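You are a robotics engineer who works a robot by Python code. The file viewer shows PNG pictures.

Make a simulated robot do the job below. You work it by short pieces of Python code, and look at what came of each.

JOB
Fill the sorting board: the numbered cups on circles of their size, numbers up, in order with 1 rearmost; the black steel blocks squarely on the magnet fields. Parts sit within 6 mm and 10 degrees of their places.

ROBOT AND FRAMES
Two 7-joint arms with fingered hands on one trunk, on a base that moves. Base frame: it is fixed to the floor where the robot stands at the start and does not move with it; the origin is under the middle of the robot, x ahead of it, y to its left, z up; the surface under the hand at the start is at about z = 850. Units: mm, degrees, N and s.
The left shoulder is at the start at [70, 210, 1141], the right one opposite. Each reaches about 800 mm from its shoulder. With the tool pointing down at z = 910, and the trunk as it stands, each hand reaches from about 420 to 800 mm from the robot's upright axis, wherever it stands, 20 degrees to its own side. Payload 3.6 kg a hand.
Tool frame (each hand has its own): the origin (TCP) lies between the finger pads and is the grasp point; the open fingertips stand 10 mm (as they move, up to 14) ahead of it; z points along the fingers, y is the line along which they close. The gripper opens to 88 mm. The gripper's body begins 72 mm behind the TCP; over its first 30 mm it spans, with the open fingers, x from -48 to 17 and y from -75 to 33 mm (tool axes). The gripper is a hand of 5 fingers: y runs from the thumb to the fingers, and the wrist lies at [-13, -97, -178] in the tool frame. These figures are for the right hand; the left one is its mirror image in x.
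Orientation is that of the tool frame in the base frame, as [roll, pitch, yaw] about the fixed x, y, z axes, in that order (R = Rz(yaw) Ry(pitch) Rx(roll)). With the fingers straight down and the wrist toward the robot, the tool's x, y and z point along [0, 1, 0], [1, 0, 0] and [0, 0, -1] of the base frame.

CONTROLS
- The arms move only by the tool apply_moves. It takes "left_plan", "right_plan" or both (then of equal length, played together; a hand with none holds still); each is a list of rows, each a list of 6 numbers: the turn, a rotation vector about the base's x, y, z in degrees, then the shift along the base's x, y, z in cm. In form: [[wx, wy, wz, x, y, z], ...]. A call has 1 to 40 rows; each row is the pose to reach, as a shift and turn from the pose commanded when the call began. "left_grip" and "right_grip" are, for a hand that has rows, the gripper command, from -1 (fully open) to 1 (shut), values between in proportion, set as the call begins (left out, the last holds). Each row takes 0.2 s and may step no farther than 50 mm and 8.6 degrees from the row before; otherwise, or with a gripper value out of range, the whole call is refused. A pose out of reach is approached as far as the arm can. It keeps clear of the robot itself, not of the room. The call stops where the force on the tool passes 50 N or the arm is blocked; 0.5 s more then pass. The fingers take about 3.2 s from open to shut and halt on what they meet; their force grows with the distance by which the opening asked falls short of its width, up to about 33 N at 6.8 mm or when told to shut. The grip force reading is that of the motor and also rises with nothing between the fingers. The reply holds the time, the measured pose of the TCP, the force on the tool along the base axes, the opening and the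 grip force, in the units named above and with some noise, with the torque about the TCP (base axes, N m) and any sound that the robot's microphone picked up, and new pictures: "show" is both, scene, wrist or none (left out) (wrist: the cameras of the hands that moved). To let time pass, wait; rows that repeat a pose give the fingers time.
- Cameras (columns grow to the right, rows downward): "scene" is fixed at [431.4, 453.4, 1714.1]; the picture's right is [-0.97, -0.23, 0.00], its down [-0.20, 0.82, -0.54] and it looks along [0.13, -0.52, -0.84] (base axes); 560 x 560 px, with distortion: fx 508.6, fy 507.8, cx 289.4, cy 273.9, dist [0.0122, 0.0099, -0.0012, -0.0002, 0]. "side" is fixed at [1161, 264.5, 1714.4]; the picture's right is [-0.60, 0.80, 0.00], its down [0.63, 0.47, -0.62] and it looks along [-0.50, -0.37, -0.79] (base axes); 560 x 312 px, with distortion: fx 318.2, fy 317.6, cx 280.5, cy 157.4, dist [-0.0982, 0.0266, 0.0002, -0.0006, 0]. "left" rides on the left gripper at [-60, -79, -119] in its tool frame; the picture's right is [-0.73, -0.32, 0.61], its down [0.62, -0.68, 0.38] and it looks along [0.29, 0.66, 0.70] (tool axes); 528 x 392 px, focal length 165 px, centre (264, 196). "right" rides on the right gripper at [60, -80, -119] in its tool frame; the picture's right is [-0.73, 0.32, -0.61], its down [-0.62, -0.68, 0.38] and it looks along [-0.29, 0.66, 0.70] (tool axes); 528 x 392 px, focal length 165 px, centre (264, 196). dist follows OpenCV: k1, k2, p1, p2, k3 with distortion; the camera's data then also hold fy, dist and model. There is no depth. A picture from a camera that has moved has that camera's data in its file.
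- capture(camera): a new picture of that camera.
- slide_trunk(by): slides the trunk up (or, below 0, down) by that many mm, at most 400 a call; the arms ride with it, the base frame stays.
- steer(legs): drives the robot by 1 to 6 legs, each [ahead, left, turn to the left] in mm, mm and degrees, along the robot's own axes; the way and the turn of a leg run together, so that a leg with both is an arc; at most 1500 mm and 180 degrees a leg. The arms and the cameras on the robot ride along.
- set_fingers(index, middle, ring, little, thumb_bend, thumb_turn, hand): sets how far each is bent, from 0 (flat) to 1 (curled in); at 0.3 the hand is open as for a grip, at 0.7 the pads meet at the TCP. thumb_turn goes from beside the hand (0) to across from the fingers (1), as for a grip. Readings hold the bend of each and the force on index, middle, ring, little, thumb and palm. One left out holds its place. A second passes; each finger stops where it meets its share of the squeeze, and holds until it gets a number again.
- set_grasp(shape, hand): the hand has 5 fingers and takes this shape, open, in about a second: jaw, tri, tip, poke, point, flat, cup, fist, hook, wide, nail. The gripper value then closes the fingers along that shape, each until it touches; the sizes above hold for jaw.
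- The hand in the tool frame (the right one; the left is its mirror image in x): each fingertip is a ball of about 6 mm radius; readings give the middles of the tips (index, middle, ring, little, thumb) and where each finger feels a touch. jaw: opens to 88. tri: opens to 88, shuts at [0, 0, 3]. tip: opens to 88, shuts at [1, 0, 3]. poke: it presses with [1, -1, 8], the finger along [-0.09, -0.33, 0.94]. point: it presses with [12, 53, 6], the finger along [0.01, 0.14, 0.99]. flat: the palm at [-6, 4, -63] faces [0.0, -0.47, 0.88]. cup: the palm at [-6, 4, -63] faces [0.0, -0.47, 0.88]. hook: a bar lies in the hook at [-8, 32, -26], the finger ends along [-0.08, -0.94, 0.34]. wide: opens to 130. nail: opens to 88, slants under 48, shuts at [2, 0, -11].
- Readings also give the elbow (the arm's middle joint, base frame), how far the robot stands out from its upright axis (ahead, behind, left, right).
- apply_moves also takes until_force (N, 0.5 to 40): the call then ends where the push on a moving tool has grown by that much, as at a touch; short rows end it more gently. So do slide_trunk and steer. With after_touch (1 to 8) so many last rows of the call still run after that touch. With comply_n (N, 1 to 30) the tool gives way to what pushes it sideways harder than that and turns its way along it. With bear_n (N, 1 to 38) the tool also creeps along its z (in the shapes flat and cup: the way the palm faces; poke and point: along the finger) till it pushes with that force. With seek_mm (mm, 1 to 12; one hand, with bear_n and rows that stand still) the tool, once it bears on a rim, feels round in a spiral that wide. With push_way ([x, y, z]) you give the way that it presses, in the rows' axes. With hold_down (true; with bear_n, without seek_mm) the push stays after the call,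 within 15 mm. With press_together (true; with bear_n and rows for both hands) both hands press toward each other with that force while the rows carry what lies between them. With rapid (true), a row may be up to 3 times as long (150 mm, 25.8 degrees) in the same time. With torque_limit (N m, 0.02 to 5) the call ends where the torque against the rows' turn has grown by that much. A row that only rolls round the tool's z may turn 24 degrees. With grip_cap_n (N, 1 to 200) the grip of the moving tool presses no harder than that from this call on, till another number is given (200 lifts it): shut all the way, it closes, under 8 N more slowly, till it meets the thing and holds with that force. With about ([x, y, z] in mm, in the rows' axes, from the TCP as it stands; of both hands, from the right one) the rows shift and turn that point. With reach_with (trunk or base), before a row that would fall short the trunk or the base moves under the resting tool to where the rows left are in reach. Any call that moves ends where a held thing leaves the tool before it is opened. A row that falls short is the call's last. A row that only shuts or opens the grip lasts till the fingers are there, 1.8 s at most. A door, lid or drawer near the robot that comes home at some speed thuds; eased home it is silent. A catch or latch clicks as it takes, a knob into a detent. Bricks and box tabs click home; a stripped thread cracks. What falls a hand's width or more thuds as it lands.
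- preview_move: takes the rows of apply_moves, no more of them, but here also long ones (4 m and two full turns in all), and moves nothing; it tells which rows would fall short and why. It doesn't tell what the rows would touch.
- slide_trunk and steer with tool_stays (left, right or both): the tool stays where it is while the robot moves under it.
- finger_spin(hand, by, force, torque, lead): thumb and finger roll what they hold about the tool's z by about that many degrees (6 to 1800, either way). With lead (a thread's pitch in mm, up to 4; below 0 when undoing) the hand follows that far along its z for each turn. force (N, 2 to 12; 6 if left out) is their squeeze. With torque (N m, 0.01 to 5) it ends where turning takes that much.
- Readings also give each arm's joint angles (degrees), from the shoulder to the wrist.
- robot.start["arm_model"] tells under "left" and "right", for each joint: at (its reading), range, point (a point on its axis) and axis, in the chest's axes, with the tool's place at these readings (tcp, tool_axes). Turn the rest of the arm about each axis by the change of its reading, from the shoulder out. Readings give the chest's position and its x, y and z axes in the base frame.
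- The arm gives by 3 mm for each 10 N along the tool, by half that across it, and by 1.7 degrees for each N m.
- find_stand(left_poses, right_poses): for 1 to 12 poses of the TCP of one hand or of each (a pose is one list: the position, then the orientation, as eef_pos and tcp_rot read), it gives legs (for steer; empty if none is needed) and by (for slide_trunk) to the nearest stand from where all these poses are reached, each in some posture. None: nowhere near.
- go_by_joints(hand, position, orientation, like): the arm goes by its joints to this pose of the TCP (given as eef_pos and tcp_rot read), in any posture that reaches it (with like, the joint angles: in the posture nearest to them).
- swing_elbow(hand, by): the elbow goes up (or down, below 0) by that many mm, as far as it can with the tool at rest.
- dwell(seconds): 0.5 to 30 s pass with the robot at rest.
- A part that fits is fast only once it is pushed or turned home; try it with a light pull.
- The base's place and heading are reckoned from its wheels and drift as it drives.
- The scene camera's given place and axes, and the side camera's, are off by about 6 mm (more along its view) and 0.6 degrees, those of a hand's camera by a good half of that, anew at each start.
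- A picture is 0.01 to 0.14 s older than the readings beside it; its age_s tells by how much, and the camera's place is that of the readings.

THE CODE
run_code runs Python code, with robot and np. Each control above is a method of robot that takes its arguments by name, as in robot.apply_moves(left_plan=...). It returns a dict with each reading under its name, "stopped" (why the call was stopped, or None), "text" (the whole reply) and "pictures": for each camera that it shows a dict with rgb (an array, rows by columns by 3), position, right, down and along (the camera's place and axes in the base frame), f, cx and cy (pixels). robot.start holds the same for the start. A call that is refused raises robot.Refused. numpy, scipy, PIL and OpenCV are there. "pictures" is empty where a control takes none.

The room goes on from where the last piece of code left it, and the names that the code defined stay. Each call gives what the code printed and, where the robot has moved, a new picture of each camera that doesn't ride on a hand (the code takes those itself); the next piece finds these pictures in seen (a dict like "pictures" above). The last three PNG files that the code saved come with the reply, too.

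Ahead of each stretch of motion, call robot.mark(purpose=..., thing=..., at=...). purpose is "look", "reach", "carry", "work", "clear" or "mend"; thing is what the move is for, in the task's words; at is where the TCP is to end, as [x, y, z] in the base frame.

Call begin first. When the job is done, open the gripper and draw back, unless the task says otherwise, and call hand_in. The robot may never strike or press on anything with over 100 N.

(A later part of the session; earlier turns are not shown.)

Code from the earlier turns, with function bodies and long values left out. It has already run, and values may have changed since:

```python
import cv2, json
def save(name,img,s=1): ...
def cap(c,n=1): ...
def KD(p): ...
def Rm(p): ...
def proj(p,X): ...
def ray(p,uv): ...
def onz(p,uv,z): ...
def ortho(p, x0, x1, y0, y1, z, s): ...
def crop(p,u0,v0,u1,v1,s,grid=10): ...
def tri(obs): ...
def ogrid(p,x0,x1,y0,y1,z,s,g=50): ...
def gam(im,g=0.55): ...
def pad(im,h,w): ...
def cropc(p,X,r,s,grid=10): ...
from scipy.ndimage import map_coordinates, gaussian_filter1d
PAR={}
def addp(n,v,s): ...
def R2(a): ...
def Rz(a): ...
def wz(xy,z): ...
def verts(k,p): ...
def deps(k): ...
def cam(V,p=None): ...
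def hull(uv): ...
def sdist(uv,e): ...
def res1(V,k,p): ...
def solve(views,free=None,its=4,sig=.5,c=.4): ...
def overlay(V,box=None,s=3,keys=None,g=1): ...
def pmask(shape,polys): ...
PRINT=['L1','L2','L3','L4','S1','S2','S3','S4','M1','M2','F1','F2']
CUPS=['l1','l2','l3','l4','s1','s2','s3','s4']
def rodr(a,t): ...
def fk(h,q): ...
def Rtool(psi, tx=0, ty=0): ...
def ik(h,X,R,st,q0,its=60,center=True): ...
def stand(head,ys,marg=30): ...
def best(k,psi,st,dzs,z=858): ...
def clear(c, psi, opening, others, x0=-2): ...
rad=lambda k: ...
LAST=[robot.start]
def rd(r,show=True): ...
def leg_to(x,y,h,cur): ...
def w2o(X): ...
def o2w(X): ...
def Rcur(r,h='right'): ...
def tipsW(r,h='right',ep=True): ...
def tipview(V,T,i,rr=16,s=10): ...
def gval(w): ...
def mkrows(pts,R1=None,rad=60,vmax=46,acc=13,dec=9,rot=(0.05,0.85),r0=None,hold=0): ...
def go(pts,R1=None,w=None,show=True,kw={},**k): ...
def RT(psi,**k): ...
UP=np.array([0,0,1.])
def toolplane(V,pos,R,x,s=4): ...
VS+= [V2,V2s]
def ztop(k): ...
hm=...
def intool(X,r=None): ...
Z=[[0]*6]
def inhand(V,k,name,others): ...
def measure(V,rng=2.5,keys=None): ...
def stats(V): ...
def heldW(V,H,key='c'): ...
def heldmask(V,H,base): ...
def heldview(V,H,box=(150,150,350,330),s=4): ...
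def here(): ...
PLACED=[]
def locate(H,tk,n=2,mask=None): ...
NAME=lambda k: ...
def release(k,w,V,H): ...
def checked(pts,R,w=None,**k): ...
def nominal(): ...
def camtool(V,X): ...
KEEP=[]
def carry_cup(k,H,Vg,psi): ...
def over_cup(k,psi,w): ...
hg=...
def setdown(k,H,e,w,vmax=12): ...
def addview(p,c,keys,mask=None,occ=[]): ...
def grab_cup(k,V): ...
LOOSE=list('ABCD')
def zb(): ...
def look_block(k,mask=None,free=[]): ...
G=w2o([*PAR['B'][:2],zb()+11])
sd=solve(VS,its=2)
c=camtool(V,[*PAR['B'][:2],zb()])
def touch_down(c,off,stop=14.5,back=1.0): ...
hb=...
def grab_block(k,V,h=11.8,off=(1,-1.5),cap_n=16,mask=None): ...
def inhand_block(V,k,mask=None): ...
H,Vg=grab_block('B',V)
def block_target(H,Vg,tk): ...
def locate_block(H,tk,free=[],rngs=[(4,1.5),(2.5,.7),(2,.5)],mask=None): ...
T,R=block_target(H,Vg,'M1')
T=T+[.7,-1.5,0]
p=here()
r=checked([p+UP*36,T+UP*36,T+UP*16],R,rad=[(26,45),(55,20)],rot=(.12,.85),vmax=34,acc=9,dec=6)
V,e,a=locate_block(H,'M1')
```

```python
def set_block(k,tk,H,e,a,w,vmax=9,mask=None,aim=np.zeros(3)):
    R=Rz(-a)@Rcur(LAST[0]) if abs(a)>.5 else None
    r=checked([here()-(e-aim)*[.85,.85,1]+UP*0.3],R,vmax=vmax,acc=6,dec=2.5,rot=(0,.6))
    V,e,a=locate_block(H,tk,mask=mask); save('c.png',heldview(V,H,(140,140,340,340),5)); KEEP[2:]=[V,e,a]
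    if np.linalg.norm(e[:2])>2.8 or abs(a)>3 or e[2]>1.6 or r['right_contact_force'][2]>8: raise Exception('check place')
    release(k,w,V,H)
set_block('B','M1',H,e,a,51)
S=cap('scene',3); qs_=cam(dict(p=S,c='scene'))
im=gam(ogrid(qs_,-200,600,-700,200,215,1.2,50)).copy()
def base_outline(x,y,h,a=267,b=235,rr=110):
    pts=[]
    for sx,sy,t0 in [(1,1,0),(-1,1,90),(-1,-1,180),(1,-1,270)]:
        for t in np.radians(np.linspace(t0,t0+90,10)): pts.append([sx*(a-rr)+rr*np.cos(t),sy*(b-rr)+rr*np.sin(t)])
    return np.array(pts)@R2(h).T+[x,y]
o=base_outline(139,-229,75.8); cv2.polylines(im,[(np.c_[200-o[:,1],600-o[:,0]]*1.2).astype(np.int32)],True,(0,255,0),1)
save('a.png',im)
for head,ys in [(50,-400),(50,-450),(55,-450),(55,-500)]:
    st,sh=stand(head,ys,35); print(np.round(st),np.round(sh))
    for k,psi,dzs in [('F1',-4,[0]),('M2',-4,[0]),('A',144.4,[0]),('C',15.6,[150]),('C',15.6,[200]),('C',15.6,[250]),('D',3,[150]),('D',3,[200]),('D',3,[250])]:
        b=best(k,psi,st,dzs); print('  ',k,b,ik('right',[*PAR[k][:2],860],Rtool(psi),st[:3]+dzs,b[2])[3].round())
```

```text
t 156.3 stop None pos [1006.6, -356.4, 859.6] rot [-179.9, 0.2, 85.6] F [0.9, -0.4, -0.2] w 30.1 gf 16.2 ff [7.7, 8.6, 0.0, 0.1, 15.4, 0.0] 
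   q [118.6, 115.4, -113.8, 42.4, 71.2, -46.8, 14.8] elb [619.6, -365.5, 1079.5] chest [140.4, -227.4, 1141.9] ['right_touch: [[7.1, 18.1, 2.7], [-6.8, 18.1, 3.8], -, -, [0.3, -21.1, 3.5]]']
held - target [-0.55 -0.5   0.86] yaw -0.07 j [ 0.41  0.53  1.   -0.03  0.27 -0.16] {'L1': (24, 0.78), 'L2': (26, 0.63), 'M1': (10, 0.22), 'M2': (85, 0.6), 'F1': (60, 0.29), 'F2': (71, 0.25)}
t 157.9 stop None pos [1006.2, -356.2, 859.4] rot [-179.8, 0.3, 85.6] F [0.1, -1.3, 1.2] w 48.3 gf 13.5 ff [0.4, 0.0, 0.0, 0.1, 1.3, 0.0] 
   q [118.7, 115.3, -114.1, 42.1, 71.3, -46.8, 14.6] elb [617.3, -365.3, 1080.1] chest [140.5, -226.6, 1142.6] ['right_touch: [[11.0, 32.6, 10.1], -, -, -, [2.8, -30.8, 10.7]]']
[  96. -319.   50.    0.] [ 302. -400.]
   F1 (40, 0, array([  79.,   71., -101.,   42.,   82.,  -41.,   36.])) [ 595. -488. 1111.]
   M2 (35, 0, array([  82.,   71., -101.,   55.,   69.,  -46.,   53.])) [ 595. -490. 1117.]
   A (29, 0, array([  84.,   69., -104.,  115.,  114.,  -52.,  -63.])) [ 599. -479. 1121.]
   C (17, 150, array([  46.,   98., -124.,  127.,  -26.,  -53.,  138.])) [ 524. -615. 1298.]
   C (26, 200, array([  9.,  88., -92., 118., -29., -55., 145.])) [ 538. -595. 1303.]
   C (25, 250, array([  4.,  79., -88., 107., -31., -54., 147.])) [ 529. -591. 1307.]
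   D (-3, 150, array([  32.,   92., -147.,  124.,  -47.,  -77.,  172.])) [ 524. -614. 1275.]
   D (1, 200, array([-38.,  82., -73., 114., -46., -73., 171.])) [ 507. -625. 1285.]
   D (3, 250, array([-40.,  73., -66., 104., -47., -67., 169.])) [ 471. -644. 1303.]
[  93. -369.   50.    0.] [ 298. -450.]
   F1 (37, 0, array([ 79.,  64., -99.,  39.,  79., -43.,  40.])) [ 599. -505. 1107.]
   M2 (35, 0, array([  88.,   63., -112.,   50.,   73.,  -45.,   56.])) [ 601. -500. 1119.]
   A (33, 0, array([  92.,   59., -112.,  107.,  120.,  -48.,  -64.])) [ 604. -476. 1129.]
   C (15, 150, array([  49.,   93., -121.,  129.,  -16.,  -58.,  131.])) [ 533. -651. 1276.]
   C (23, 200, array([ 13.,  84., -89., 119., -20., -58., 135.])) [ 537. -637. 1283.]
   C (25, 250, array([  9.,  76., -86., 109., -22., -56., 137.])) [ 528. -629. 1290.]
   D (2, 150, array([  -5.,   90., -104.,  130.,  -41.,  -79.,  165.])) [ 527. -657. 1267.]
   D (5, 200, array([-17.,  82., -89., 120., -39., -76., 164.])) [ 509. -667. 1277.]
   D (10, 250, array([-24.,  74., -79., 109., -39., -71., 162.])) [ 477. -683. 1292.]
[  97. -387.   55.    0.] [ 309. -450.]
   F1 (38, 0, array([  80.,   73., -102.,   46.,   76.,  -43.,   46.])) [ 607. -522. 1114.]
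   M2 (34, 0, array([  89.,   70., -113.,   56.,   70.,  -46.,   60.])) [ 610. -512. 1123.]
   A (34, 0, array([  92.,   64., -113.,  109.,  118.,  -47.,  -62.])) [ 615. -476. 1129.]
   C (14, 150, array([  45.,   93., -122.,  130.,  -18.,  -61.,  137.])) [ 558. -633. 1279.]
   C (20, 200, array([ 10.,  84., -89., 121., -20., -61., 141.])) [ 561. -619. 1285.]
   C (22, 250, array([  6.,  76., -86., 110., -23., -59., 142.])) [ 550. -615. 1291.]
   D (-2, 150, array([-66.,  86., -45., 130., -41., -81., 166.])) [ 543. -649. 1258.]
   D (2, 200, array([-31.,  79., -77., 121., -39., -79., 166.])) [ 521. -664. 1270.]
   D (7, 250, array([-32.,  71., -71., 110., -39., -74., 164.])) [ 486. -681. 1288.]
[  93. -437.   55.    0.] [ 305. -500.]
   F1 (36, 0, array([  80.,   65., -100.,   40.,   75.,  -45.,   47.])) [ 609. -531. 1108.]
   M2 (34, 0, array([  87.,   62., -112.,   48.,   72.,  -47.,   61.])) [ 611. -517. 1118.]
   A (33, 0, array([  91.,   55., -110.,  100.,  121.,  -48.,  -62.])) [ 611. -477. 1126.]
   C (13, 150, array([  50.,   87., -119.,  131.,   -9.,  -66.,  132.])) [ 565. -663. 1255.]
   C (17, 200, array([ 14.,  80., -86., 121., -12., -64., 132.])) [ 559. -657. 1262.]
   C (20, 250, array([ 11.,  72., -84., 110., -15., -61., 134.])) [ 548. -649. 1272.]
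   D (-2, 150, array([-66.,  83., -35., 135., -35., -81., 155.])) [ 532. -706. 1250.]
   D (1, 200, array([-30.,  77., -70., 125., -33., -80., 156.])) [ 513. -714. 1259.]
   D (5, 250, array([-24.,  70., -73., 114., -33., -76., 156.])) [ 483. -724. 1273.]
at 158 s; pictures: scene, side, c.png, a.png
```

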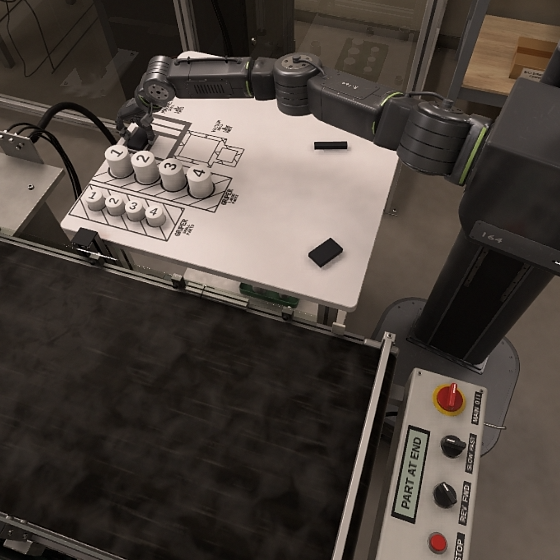

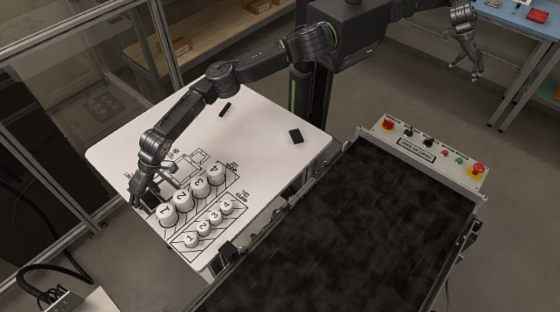

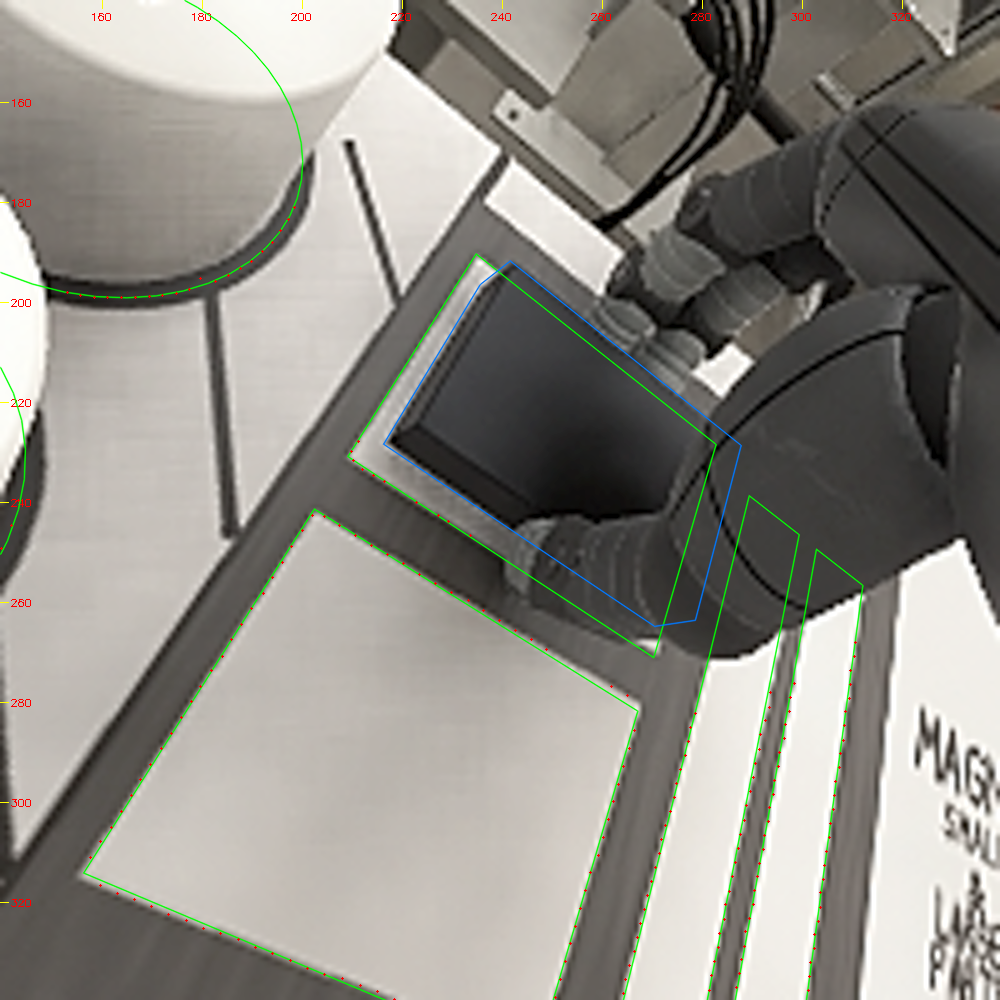

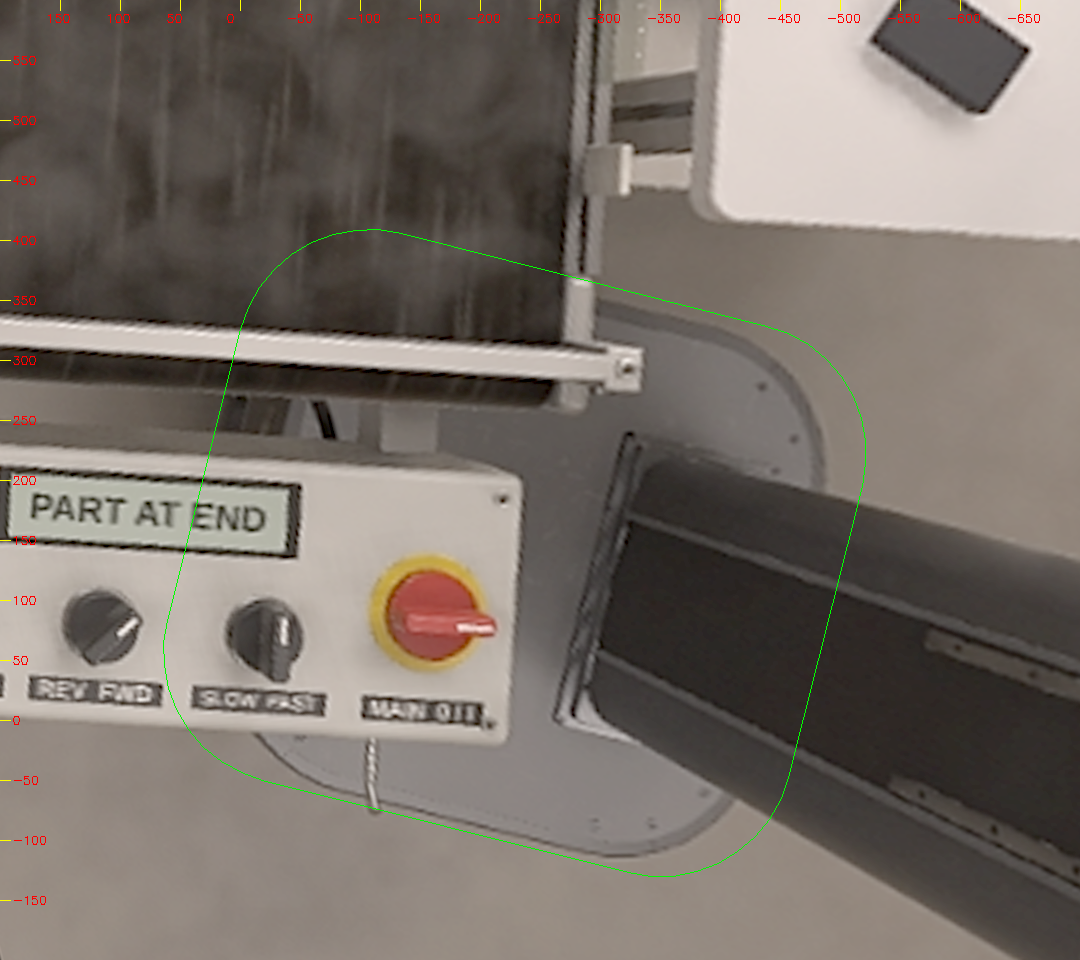

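```python
G=w2o([*PAR['A'][:2],zb()+12]); p=here()
robot.mark(purpose='reach',thing=NAME('A'),at=G.tolist())
r=checked([[p[0],p[1],955],[825,-282,955]],RT(48),w=58,rad=[(62,55)],rot=(.22,1))
cur=LAST[0]['robot x, y, heading']; leg=leg_to(97,-387,55,cur); print(leg)
r=rd(robot.steer(legs=[leg],tool_stays='right')); print(r['text'][-420:])
addp('e2',PAR['e1'],[15,15,1.5]); EP='e2'
def relocate(keys,mask=None,rngs=[(8,3),(5,1.5),(3,1),(2,.5)]):
    V=addview(cap('right',3),'right',keys,hm|hg if mask is None else mask,occ=[p for p in PLACED if p not in keys])
    for rng,cc in rngs:
        measure(V,rng); solve([V],[V['j'],EP],c=cc,its=2)
    print(EP,PAR[EP],'j',PAR[V['j']],stats(V),'base',o2w(LAST[0]['robot x, y, heading'][:2])); return V
V=relocate(PRINT+LOOSE+['B_p'])
save('a.png',overlay(V,None,2.4,keys=V['keys']+V['occ']))
```

```text
t 161.6 stop None pos [826.4, -282.8, 953.0] rot [179.7, -0.2, 138.4] F [-0.7, -0.1, 0.2] w 60.1 gf 0.1 ff [0.0, 0.0, 0.0, 0.0, 0.0, 0.0] 
   q [107.3, 144.1, -88.9, 97.2, 90.8, -67.9, -21.8] elb [503.6, -472.1, 1075.5] chest [140.4, -227.0, 1142.5] []
[-161.9286472271022, -26.96031777712989, -21.200000000000003]
t 165.6 stop None pos [825.5, -276.6, 953.0] rot [-179.9, -0.5, 138.9] F [0.6, 0.0, -0.2] w 60.1 gf 0.0 ff [0.0, 0.0, 0.0, 0.0, 0.0, 0.0] 
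   q [104.9, 87.5, -107.3, 88.2, 85.5, -50.8, 9.3] elb [584.4, -584.5, 1144.6] chest [97.7, -383.6, 1141.5] []
.0, -6.6, -47.0], [-30.4, -7.2, -51.7], [-0.6, -35.4, 3.1]]
right_joint angles: [104.9, 87.5, -107.3, 88.2, 85.5, -50.8, 9.3]
right_elbow: [584.4, -584.5, 1144.6]
trunk travel left (down, up): [-678.0, 262.0]
robot x, y, heading: [95.8, -385.6, 55.6]
stands out: [562.0, 267.0, 564.0, 594.0]
chest position: [97.7, -383.6, 1141.5]
chest axes: [[0.5664, 0.8241, -0.0018], [-0.8241, 0.5664, 0.0002], [0.0012, 0.0014, 1.0]]
e2 [ 3.76 -0.2  -0.4 ] j [ 0.01  0.01  0.93 -0.19  0.26 -0.  ] {'L4': (31, 0.49), 'M2': (43, 0.21), 'F1': (65, 0.32), 'F2': (71, 0.29), 'B_p': (40, 1.21)} base [  97.58 -380.89]
at 166 s; pictures: scene, side, a.png
```

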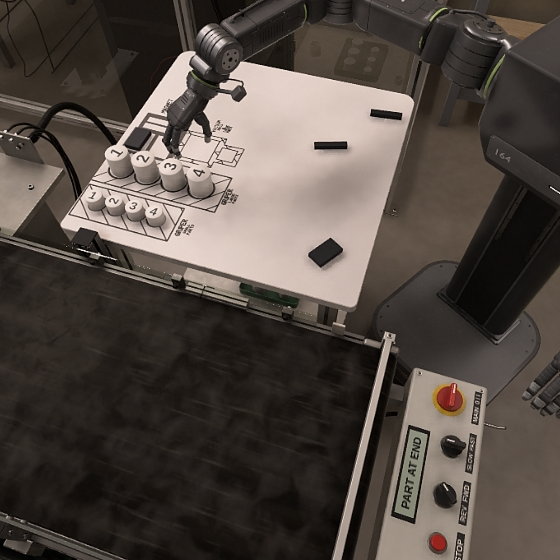

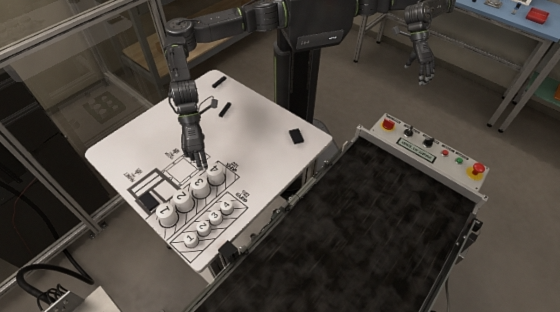

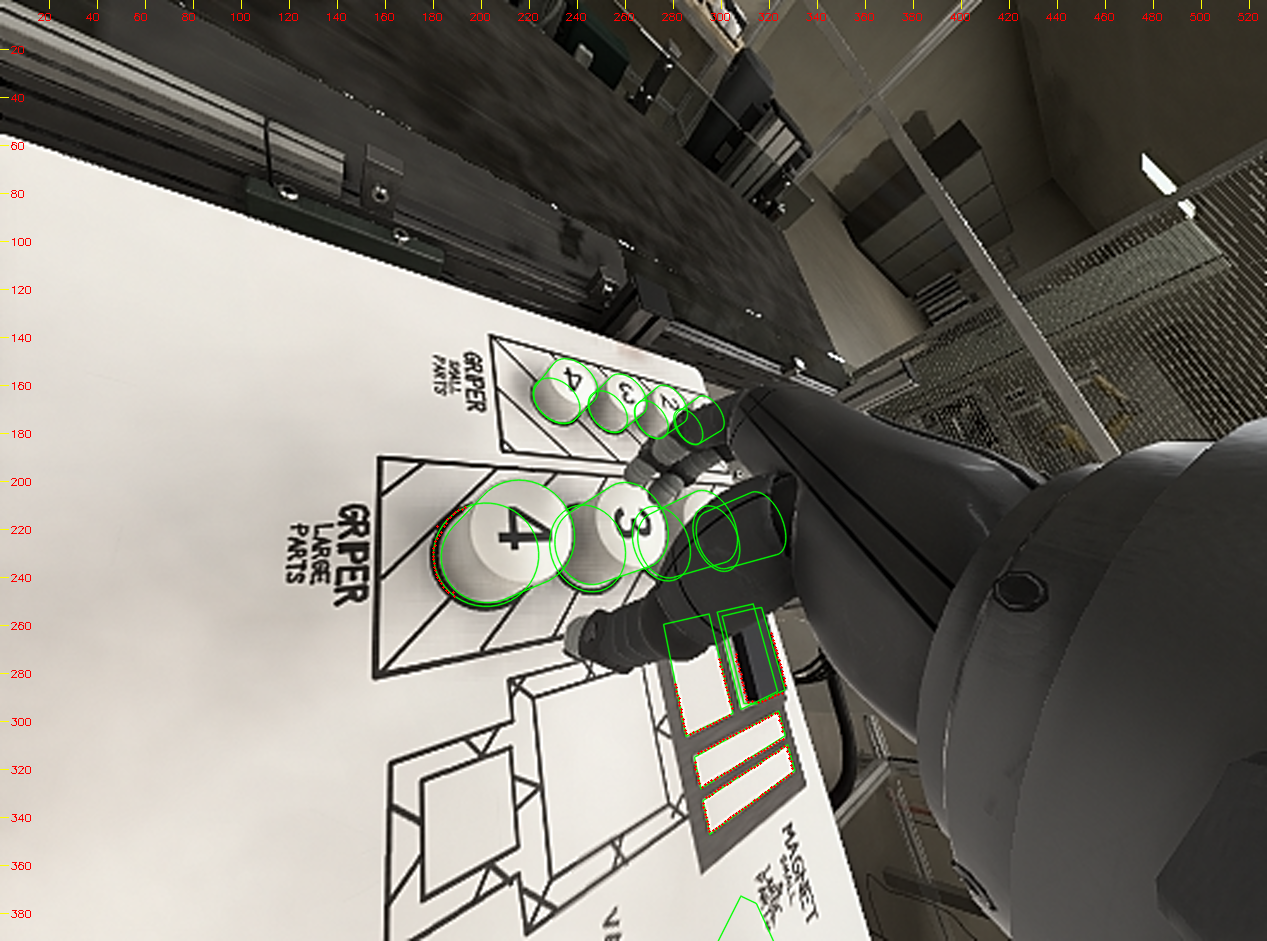

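```python
LOOSE.remove('B'); V['keys'].remove('B'); Vr=V
def fixedviews(keys,n=4): return [addview(cap(c,n),c,keys,occ=[p for p in PLACED if p not in keys]) for c in ['scene','side']]
FV=fixedviews(['B_p'])
for rng in [2,1.5,1]:
    for v in FV: measure(v,min(rng,1.2))
    measure(Vr,rng); solve([Vr,FV[1]],['B_p',Vr['j'],EP],its=2)
print('B_p - M1',PAR['B_p']-np.r_[PAR['M1'],PAR['byaw']+90],stats(Vr),[stats(v) for v in FV],PAR[EP])
save('b.png',np.hstack([overlay(Vr,(270,240,340,310),7),overlay(FV[0],(105,105,175,175),7),overlay(FV[1],(115,165,185,235),7)]))
G=w2o([*PAR['A'][:2],zb()+12]); p=here()
mid=p+(G-p)*.25; mid[2]=p[2]
r=checked([mid,G+UP*55,G+UP*25],RT(PAR['A'][2]+90),rad=[(60,60),(70,30)],rot=(0.02,.92),acc=11)
V=look_block('A',free=[EP]); print(PAR[EP])
save('a.png',overlay(V,None,2.4))
```

```text
B_p - M1 [ 4.48 -1.81 -1.63] {'L4': (31, 0.4), 'M1': (16, 0.17), 'M2': (43, 0.24), 'F1': (65, 0.3), 'F2': (70, 0.25), 'B_p': (41, 0.2)} [{'B_p': (28, 0.47)}, {'B_p': (21, 0.28)}] [ 2.83 -0.54 -0.4 ]
t 170.0 stop None pos [502.4, -151.0, 885.5] rot [179.9, 0.2, -125.0] F [0.5, -0.6, 0.2] w 60.1 gf 0.0 ff [0.0, 0.0, 0.0, 0.1, 0.1, 0.0] 
   q [94.3, 66.8, -109.7, 112.5, 117.6, -50.6, -59.0] elb [619.8, -479.9, 1146.0] chest [97.7, -383.1, 1141.8] []
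j [-0.    0.   -0.04 -0.   -0.   -0.  ] {'A': (52, 0.11)} 
bottom centre in tool [-2.14 -2.02 36.66] by readings [-2.14 -2.02 36.7 ] long axis in tool [-57.3   -0.05   0.2 ]
[ 0.64 -2.33 -0.48]
at 170 s; pictures: scene, side, b.png, a.png
```

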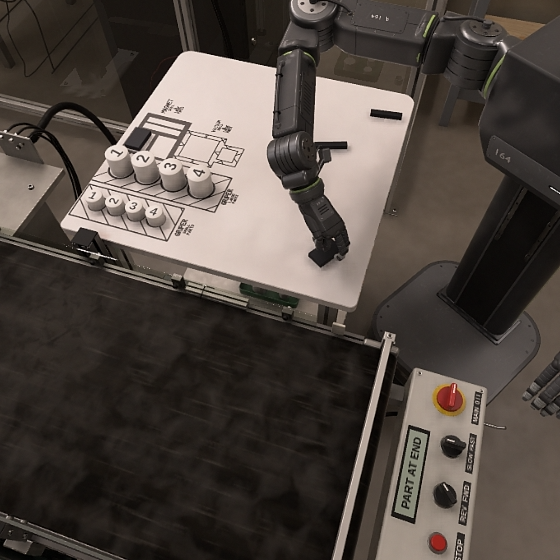

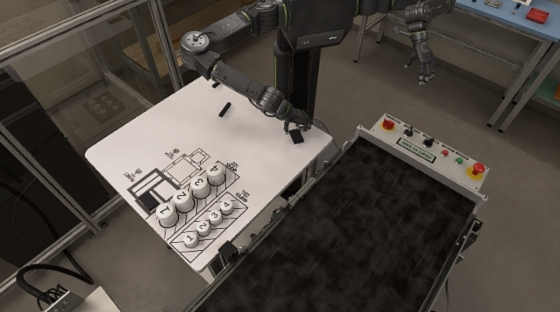

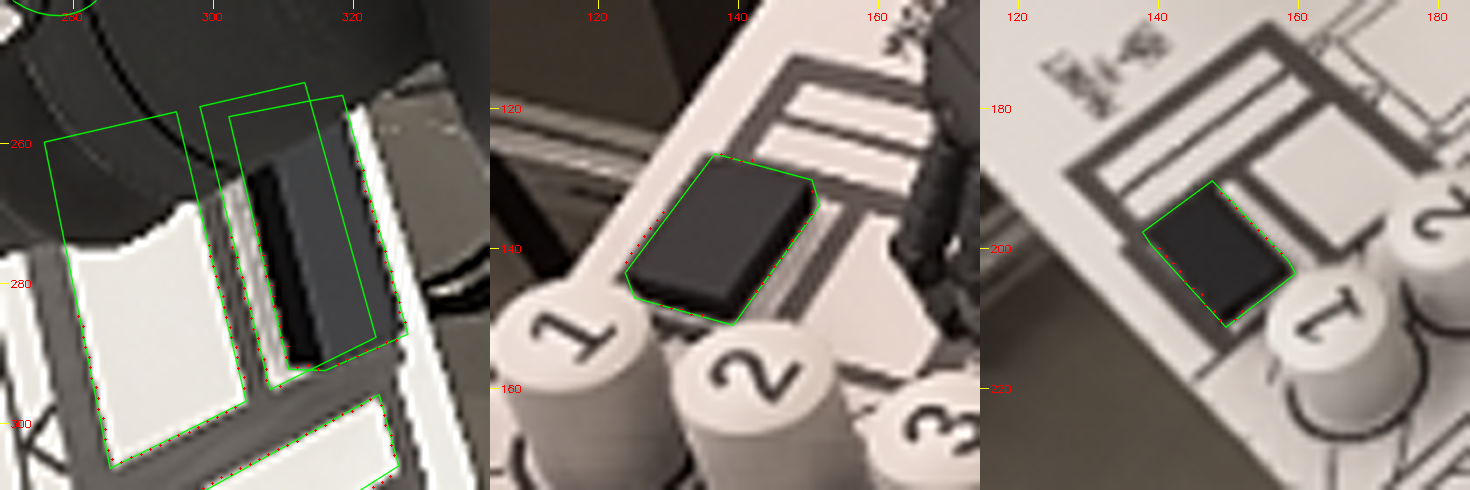

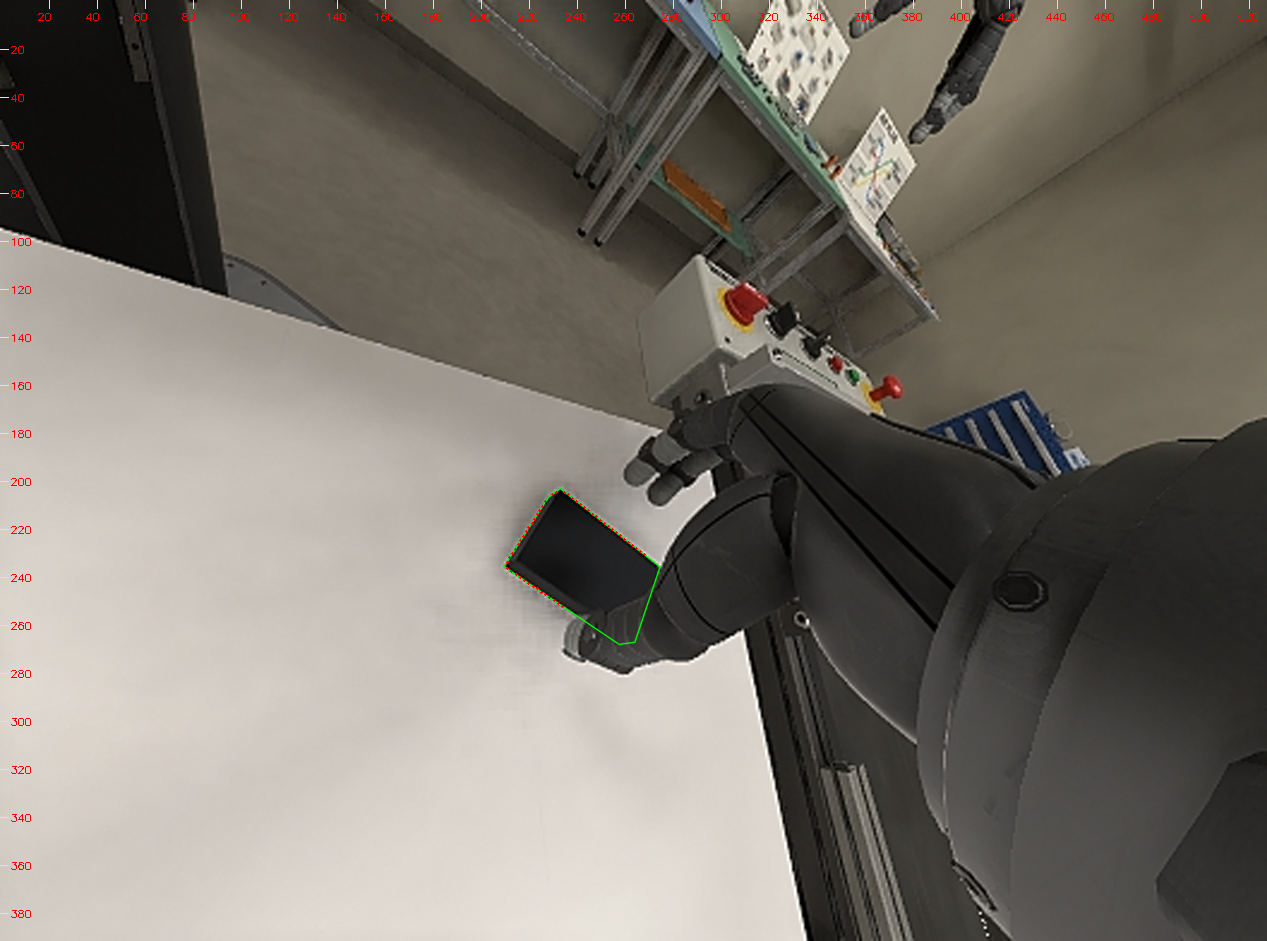

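```python
def digit(V,c,z,r):
    q=cam(V); c=np.array(c,float); g=V['p']['rgbf'].mean(2)
    for _ in range(3):
        a=np.arange(-r,r,.4); X,Y=np.meshgrid(a,a,indexing='ij'); m=X**2+Y**2<(r*.8)**2
        uv=proj(q,np.stack([X+c[0],Y+c[1],np.full_like(X,z)],-1)); I=map_coordinates(g,[uv[...,1],uv[...,0]],order=1)
        w=np.clip(np.percentile(I[m],75)*.9-I,0,None)*m; d=np.array([(w*X).sum(),(w*Y).sum()])/w.sum()
        out=c+d; c=c+d*.3
    return out
def check_cups(FV):
    for k in CUPS:
        r_,h_=PAR['d'+k[0]]; offs=[digit(VS[i],PAR[k],PAR['zc'][0]+h_,r_)-PAR[k] for i in ([1,3] if k=='s2' else [0,1])]
        off=R2({'l1':-8,'s1':-4}.get(k,0))@np.mean(offs,0)
        print(k,'digit off',off,'error scene/side',[digit(v,PAR[k+'_p'],zb()+h_,r_)-off-PAR[k.upper()] for v in FV],'at release',PAR[k+'_p']-PAR[k.upper()])
FV=fixedviews(['B_p']); check_cups(FV)
save('a.png',np.hstack([overlay(FV[0],(80,105,220,235),5,keys=PLACED),overlay(FV[1],(120,140,250,270),5,keys=PLACED)]))
```

```text
l1 digit off [-2.55  0.5 ] error scene/side [array([-0.1 , -1.56]), array([-1.07, -1.07])] at release [-0.39 -1.36]
l2 digit off [-1.27  0.12] error scene/side [array([ 0.95, -2.14]), array([-0.44, -1.52])] at release [ 0.96 -1.58]
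l3 digit off [-1.74 -1.18] error scene/side [array([-0.1 ,  0.35]), array([-1.52,  0.79])] at release [0.13 0.86]
l4 digit off [-1.05 -1.  ] error scene/side [array([-1.35, -1.41]), array([-2.2 , -0.98])] at release [-0.05 -1.7 ]
s1 digit off [-0.17  1.64] error scene/side [array([ 1.09, -0.68]), array([ 0.2 , -0.03])] at release [ 1.28 -0.49]
s2 digit off [-1.66  0.66] error scene/side [array([ 0.45, -0.79]), array([-1.13, -0.38])] at release [-1.15 -0.4 ]
s3 digit off [-1.1   0.21] error scene/side [array([0.02, 0.02]), array([-0.85,  0.7 ])] at release [-0.25 -0.83]
s4 digit off [-1.23  0.8 ] error scene/side [array([-1.  , -1.29]), array([-1.57, -0.95])] at release [-0.41 -1.  ]
at 170 s; pictures: a.png
```

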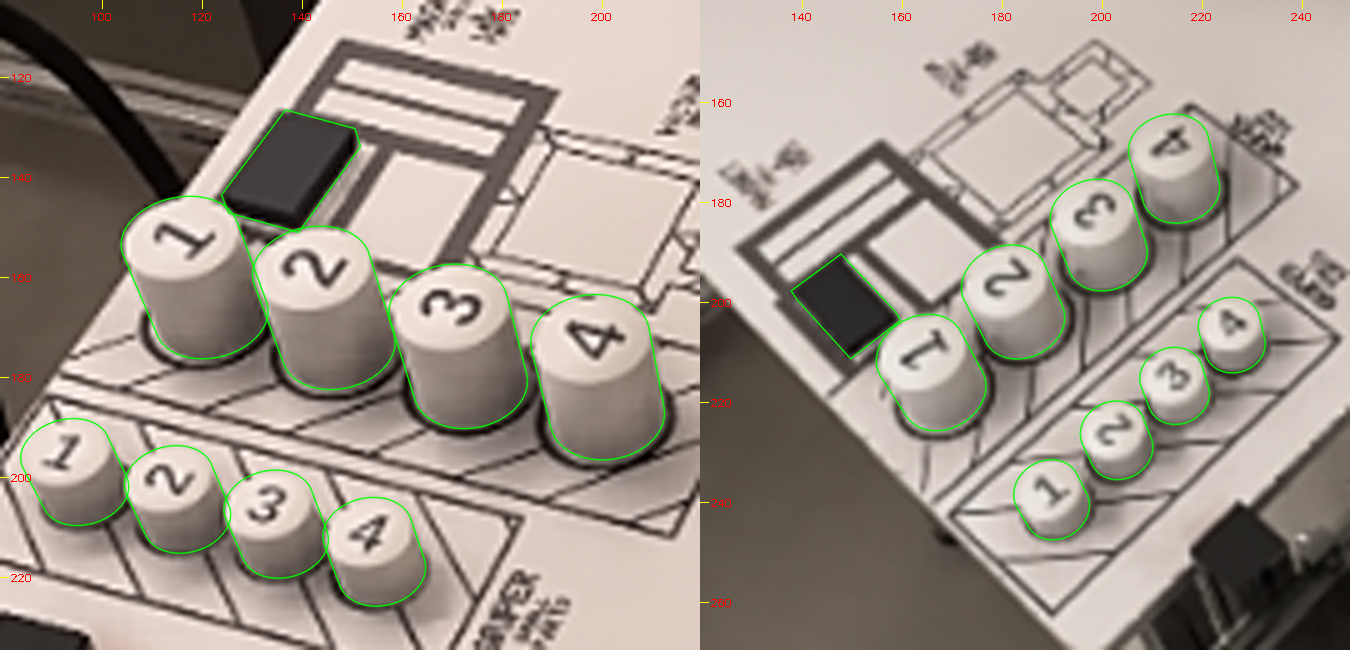

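```python
VA=V; solve([Vr,VA],[EP,Vr['j'],VA['j']],its=3); print(PAR[EP])
H,Vg=grab_block('A',VA,h=12.1,off=(1.3,-2.5),cap_n=11)
ff=LAST[0]['right_finger forces']; c=camtool(Vg,heldW(Vg,H))
assert min(ff[0],ff[1],ff[4])>2 and c[2]<13.3
LOOSE.remove('A')
T,R=block_target(H,Vg,'M2'); T=T+[-1,0,0]; p=here()
robot.mark(purpose='carry',thing=NAME('A'),at=T.tolist())
r=checked([p+UP*80,T+UP*80,T+UP*22],R,rad=[(65,110),(70,48)],rot=(.04,.86),acc=10,dec=6)
V,e,a=locate_block(H,'M2')
save('b.png',heldview(V,H,(60,60,360,360),3.5))
```

```text
[ 1.11 -1.06 -0.25]
t 171.4 stop None pos [505.2, -149.7, 861.4] rot [179.9, 0.2, -125.0] F [-0.4, 0.7, -0.6] w 60.1 gf 0.0 ff [0.0, 0.0, 0.0, 0.0, 0.0, 0.0] 
   q [90.9, 65.5, -110.1, 110.5, 117.0, -48.2, -61.1] elb [620.2, -474.3, 1134.8] chest [99.5, -382.8, 1142.1] []
t 173.4 stop None pos [505.0, -150.0, 861.6] rot [179.9, 0.2, -125.0] F [0.7, -0.2, 0.1] w 31.4 gf 10.8 ff [5.6, 5.6, 0.0, 0.1, 11.0, 0.0] 
   q [90.9, 65.6, -110.0, 110.6, 116.9, -48.1, -61.1] elb [620.2, -474.3, 1134.8] chest [99.4, -382.8, 1142.1] ['right_touch: [[6.4, 17.7, 3.4], [-6.8, 17.2, 3.5], -, -, [0.0, -20.5, 2.6]]']
[[7.4, 21.5, 3.5], [-7.2, 21.2, 3.7], [-21.5, -6.2, -51.1], [-29.6, -7.1, -56.2], [0.0, -23.9, 3.1]]
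shift [ 3.12 -1.59  0.37] {'Ag': (31, 0.1)} in tool [ 0.06 -3.47 13.17] [-57.3    0.09   0.21]
t 180.2 stop None pos [948.2, -353.3, 883.1] rot [-179.8, 0.0, 86.1] F [-0.1, 0.5, -2.7] w 31.4 gf 11.1 ff [5.7, 5.7, 0.0, 0.1, 11.4, 0.1] 
   q [92.7, 73.2, -111.5, 57.8, 69.1, -50.1, 57.9] elb [610.5, -512.9, 1137.8] chest [99.6, -381.7, 1142.0] ['right_touch: [[7.6, 17.3, 2.6], [-7.9, 16.8, 3.0], -, -, [-0.1, -20.7, 3.1]]']
held - target [-1.37 -0.76 22.46] yaw -0.34 j [ 0.03  0.22  1.16 -0.21  0.06 -0.22] {'L2': (39, 0.67), 'L3': (30, 0.78), 'M1': (17, 0.38), 'M2': (36, 0.25), 'F2': (17, 0.31), 'B_p': (24, 0.27)}
at 180 s; pictures: scene, side, a.png, b.png
```

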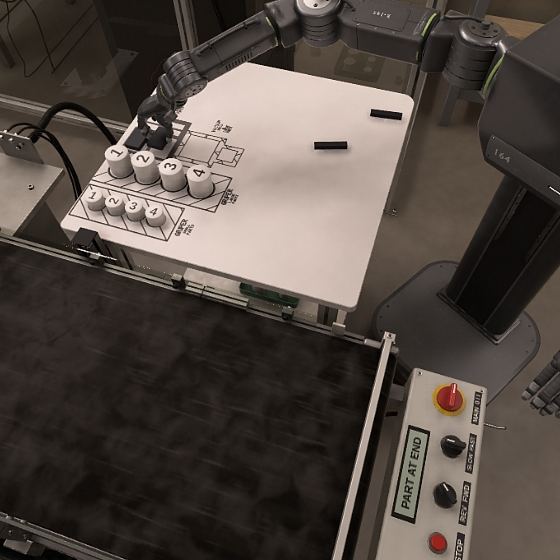

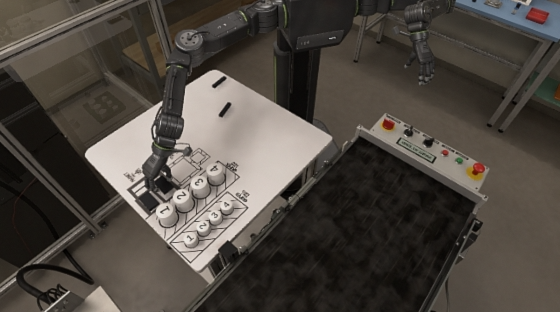

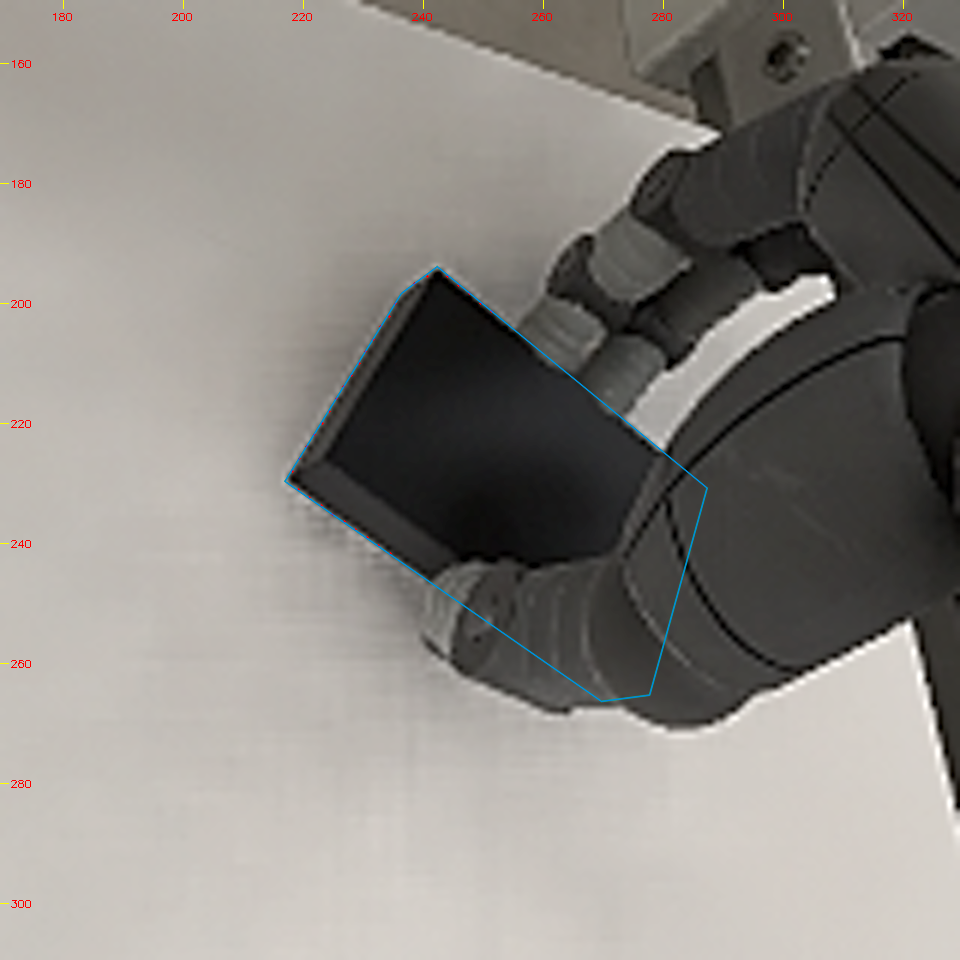

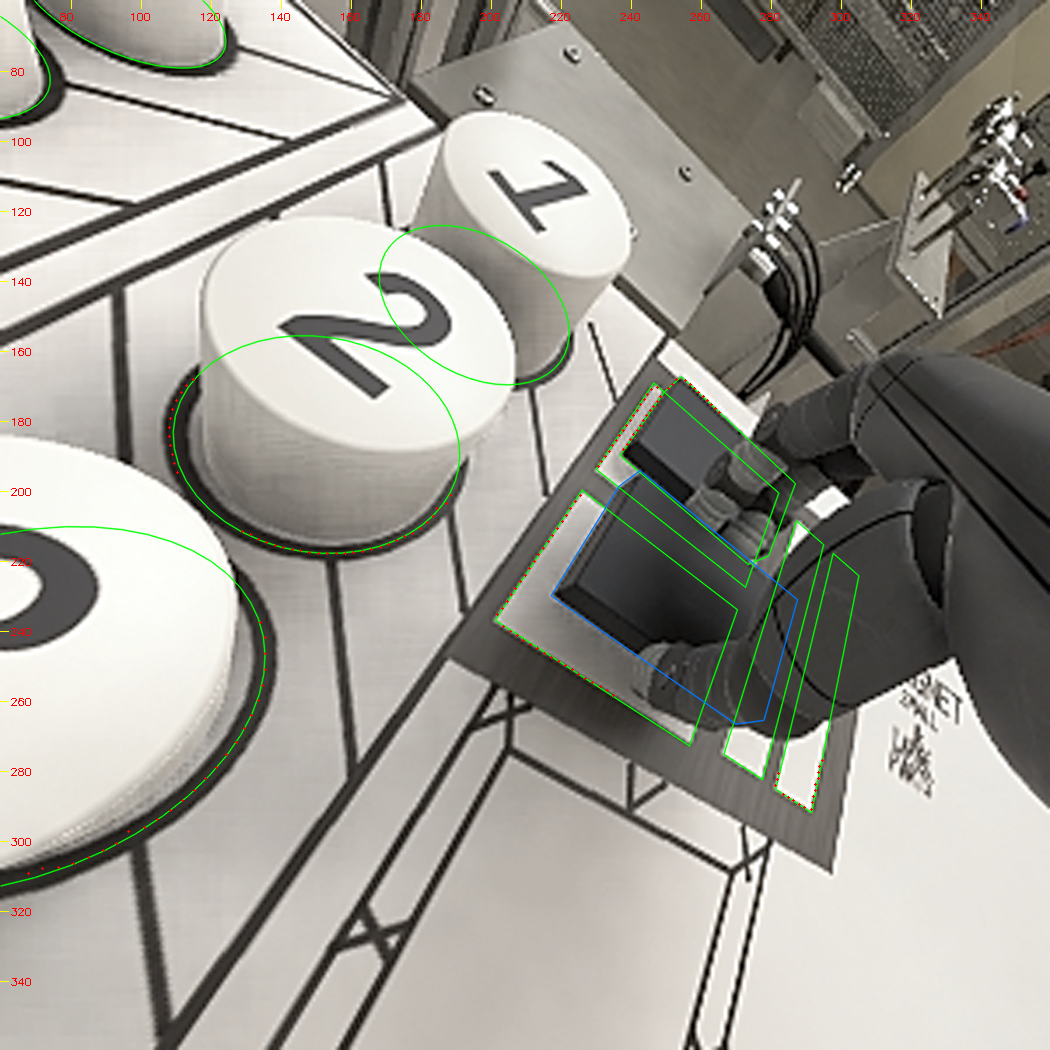

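```python
VhA=V
set_block('A','M2',H,e,a,47,aim=np.array([-1,.3,0]))
print(LAST[0]['right_fingertips'])
def look_placed(keys,mask=None):
    V=addview(cap('right',3),'right',PRINT+[p for p in PLACED if p[0] in 'ABCD'],hb|hm if mask is None else mask,occ=[p for p in PLACED if p[0] in 'ls'])
    for rng,cc in [(3.5,1.5),(2.5,.7),(1.5,.4)]:
        measure(V,rng); solve([V],[V['j']]+keys,c=cc,its=2)
    print(stats(V),PAR[V['j']]); return V
V=look_placed(['A_p'])
print('A',PAR['A_p']-np.r_[PAR['M2'],PAR['byaw']-90])
old=PAR['B_p'].copy(); solve([V,VhA,Vr,FV[1]],['B_p',V['j'],VhA['j'],Vr['j']],its=3); print('B',PAR['B_p']-np.r_[PAR['M1'],PAR['byaw']+90])
save('a.png',np.hstack([overlay(V,(180,150,320,290),5),crop(V['p'],180,150,320,290,5)]))
```

```text
t 181.6 stop None pos [948.5, -351.1, 863.0] rot [-179.8, 0.0, 86.2] F [0.0, 0.0, -2.0] w 31.4 gf 10.7 ff [5.8, 5.7, 0.0, 0.1, 11.3, 0.0] 
   q [89.2, 71.6, -111.7, 55.8, 69.9, -47.0, 59.1] elb [613.2, -507.2, 1133.4] chest [99.6, -381.7, 1142.0] ['right_touch: [[6.7, 17.2, 2.9], [-7.5, 17.2, 3.3], -, -, [-0.3, -20.7, 3.3]]']
held - target [-1.07  0.69  1.02] yaw -0.37 j [ 0.31 -0.26 -0.15 -0.25  0.13 -0.35] {'L2': (35, 0.73), 'L3': (24, 0.57), 'M1': (17, 0.57), 'F1': (6, 0.25), 'F2': (27, 0.22), 'B_p': (28, 0.27)}
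t 183.2 stop None pos [948.1, -350.3, 863.5] rot [-179.9, 0.0, 86.2] F [-0.6, 0.3, -0.3] w 48.5 gf 0.0 ff [0.1, 0.1, 0.1, 0.0, 0.1, 0.0] 
   q [89.2, 71.6, -111.6, 55.8, 69.9, -47.1, 59.0] elb [613.2, -507.2, 1133.4] chest [99.1, -381.7, 1142.0] []
[[6.7, 29.5, 3.8], [-7.1, 29.2, 3.8], [-20.5, -4.6, -47.2], [-30.5, -7.1, -53.2], [0.5, -31.2, 3.2]]
{'L2': (27, 0.39), 'L3': (24, 0.49), 'M1': (24, 0.21), 'M2': (32, 0.24), 'F2': (24, 0.27), 'B_p': (29, 0.46), 'A_p': (32, 0.15)} [ 0.45 -1.07  0.57 -0.18  0.15 -0.24]
A [-1.01  0.43 -0.2 ]
B [ 5.1  -1.29 -1.74]
at 183 s; pictures: scene, side, c.png, a.png
```

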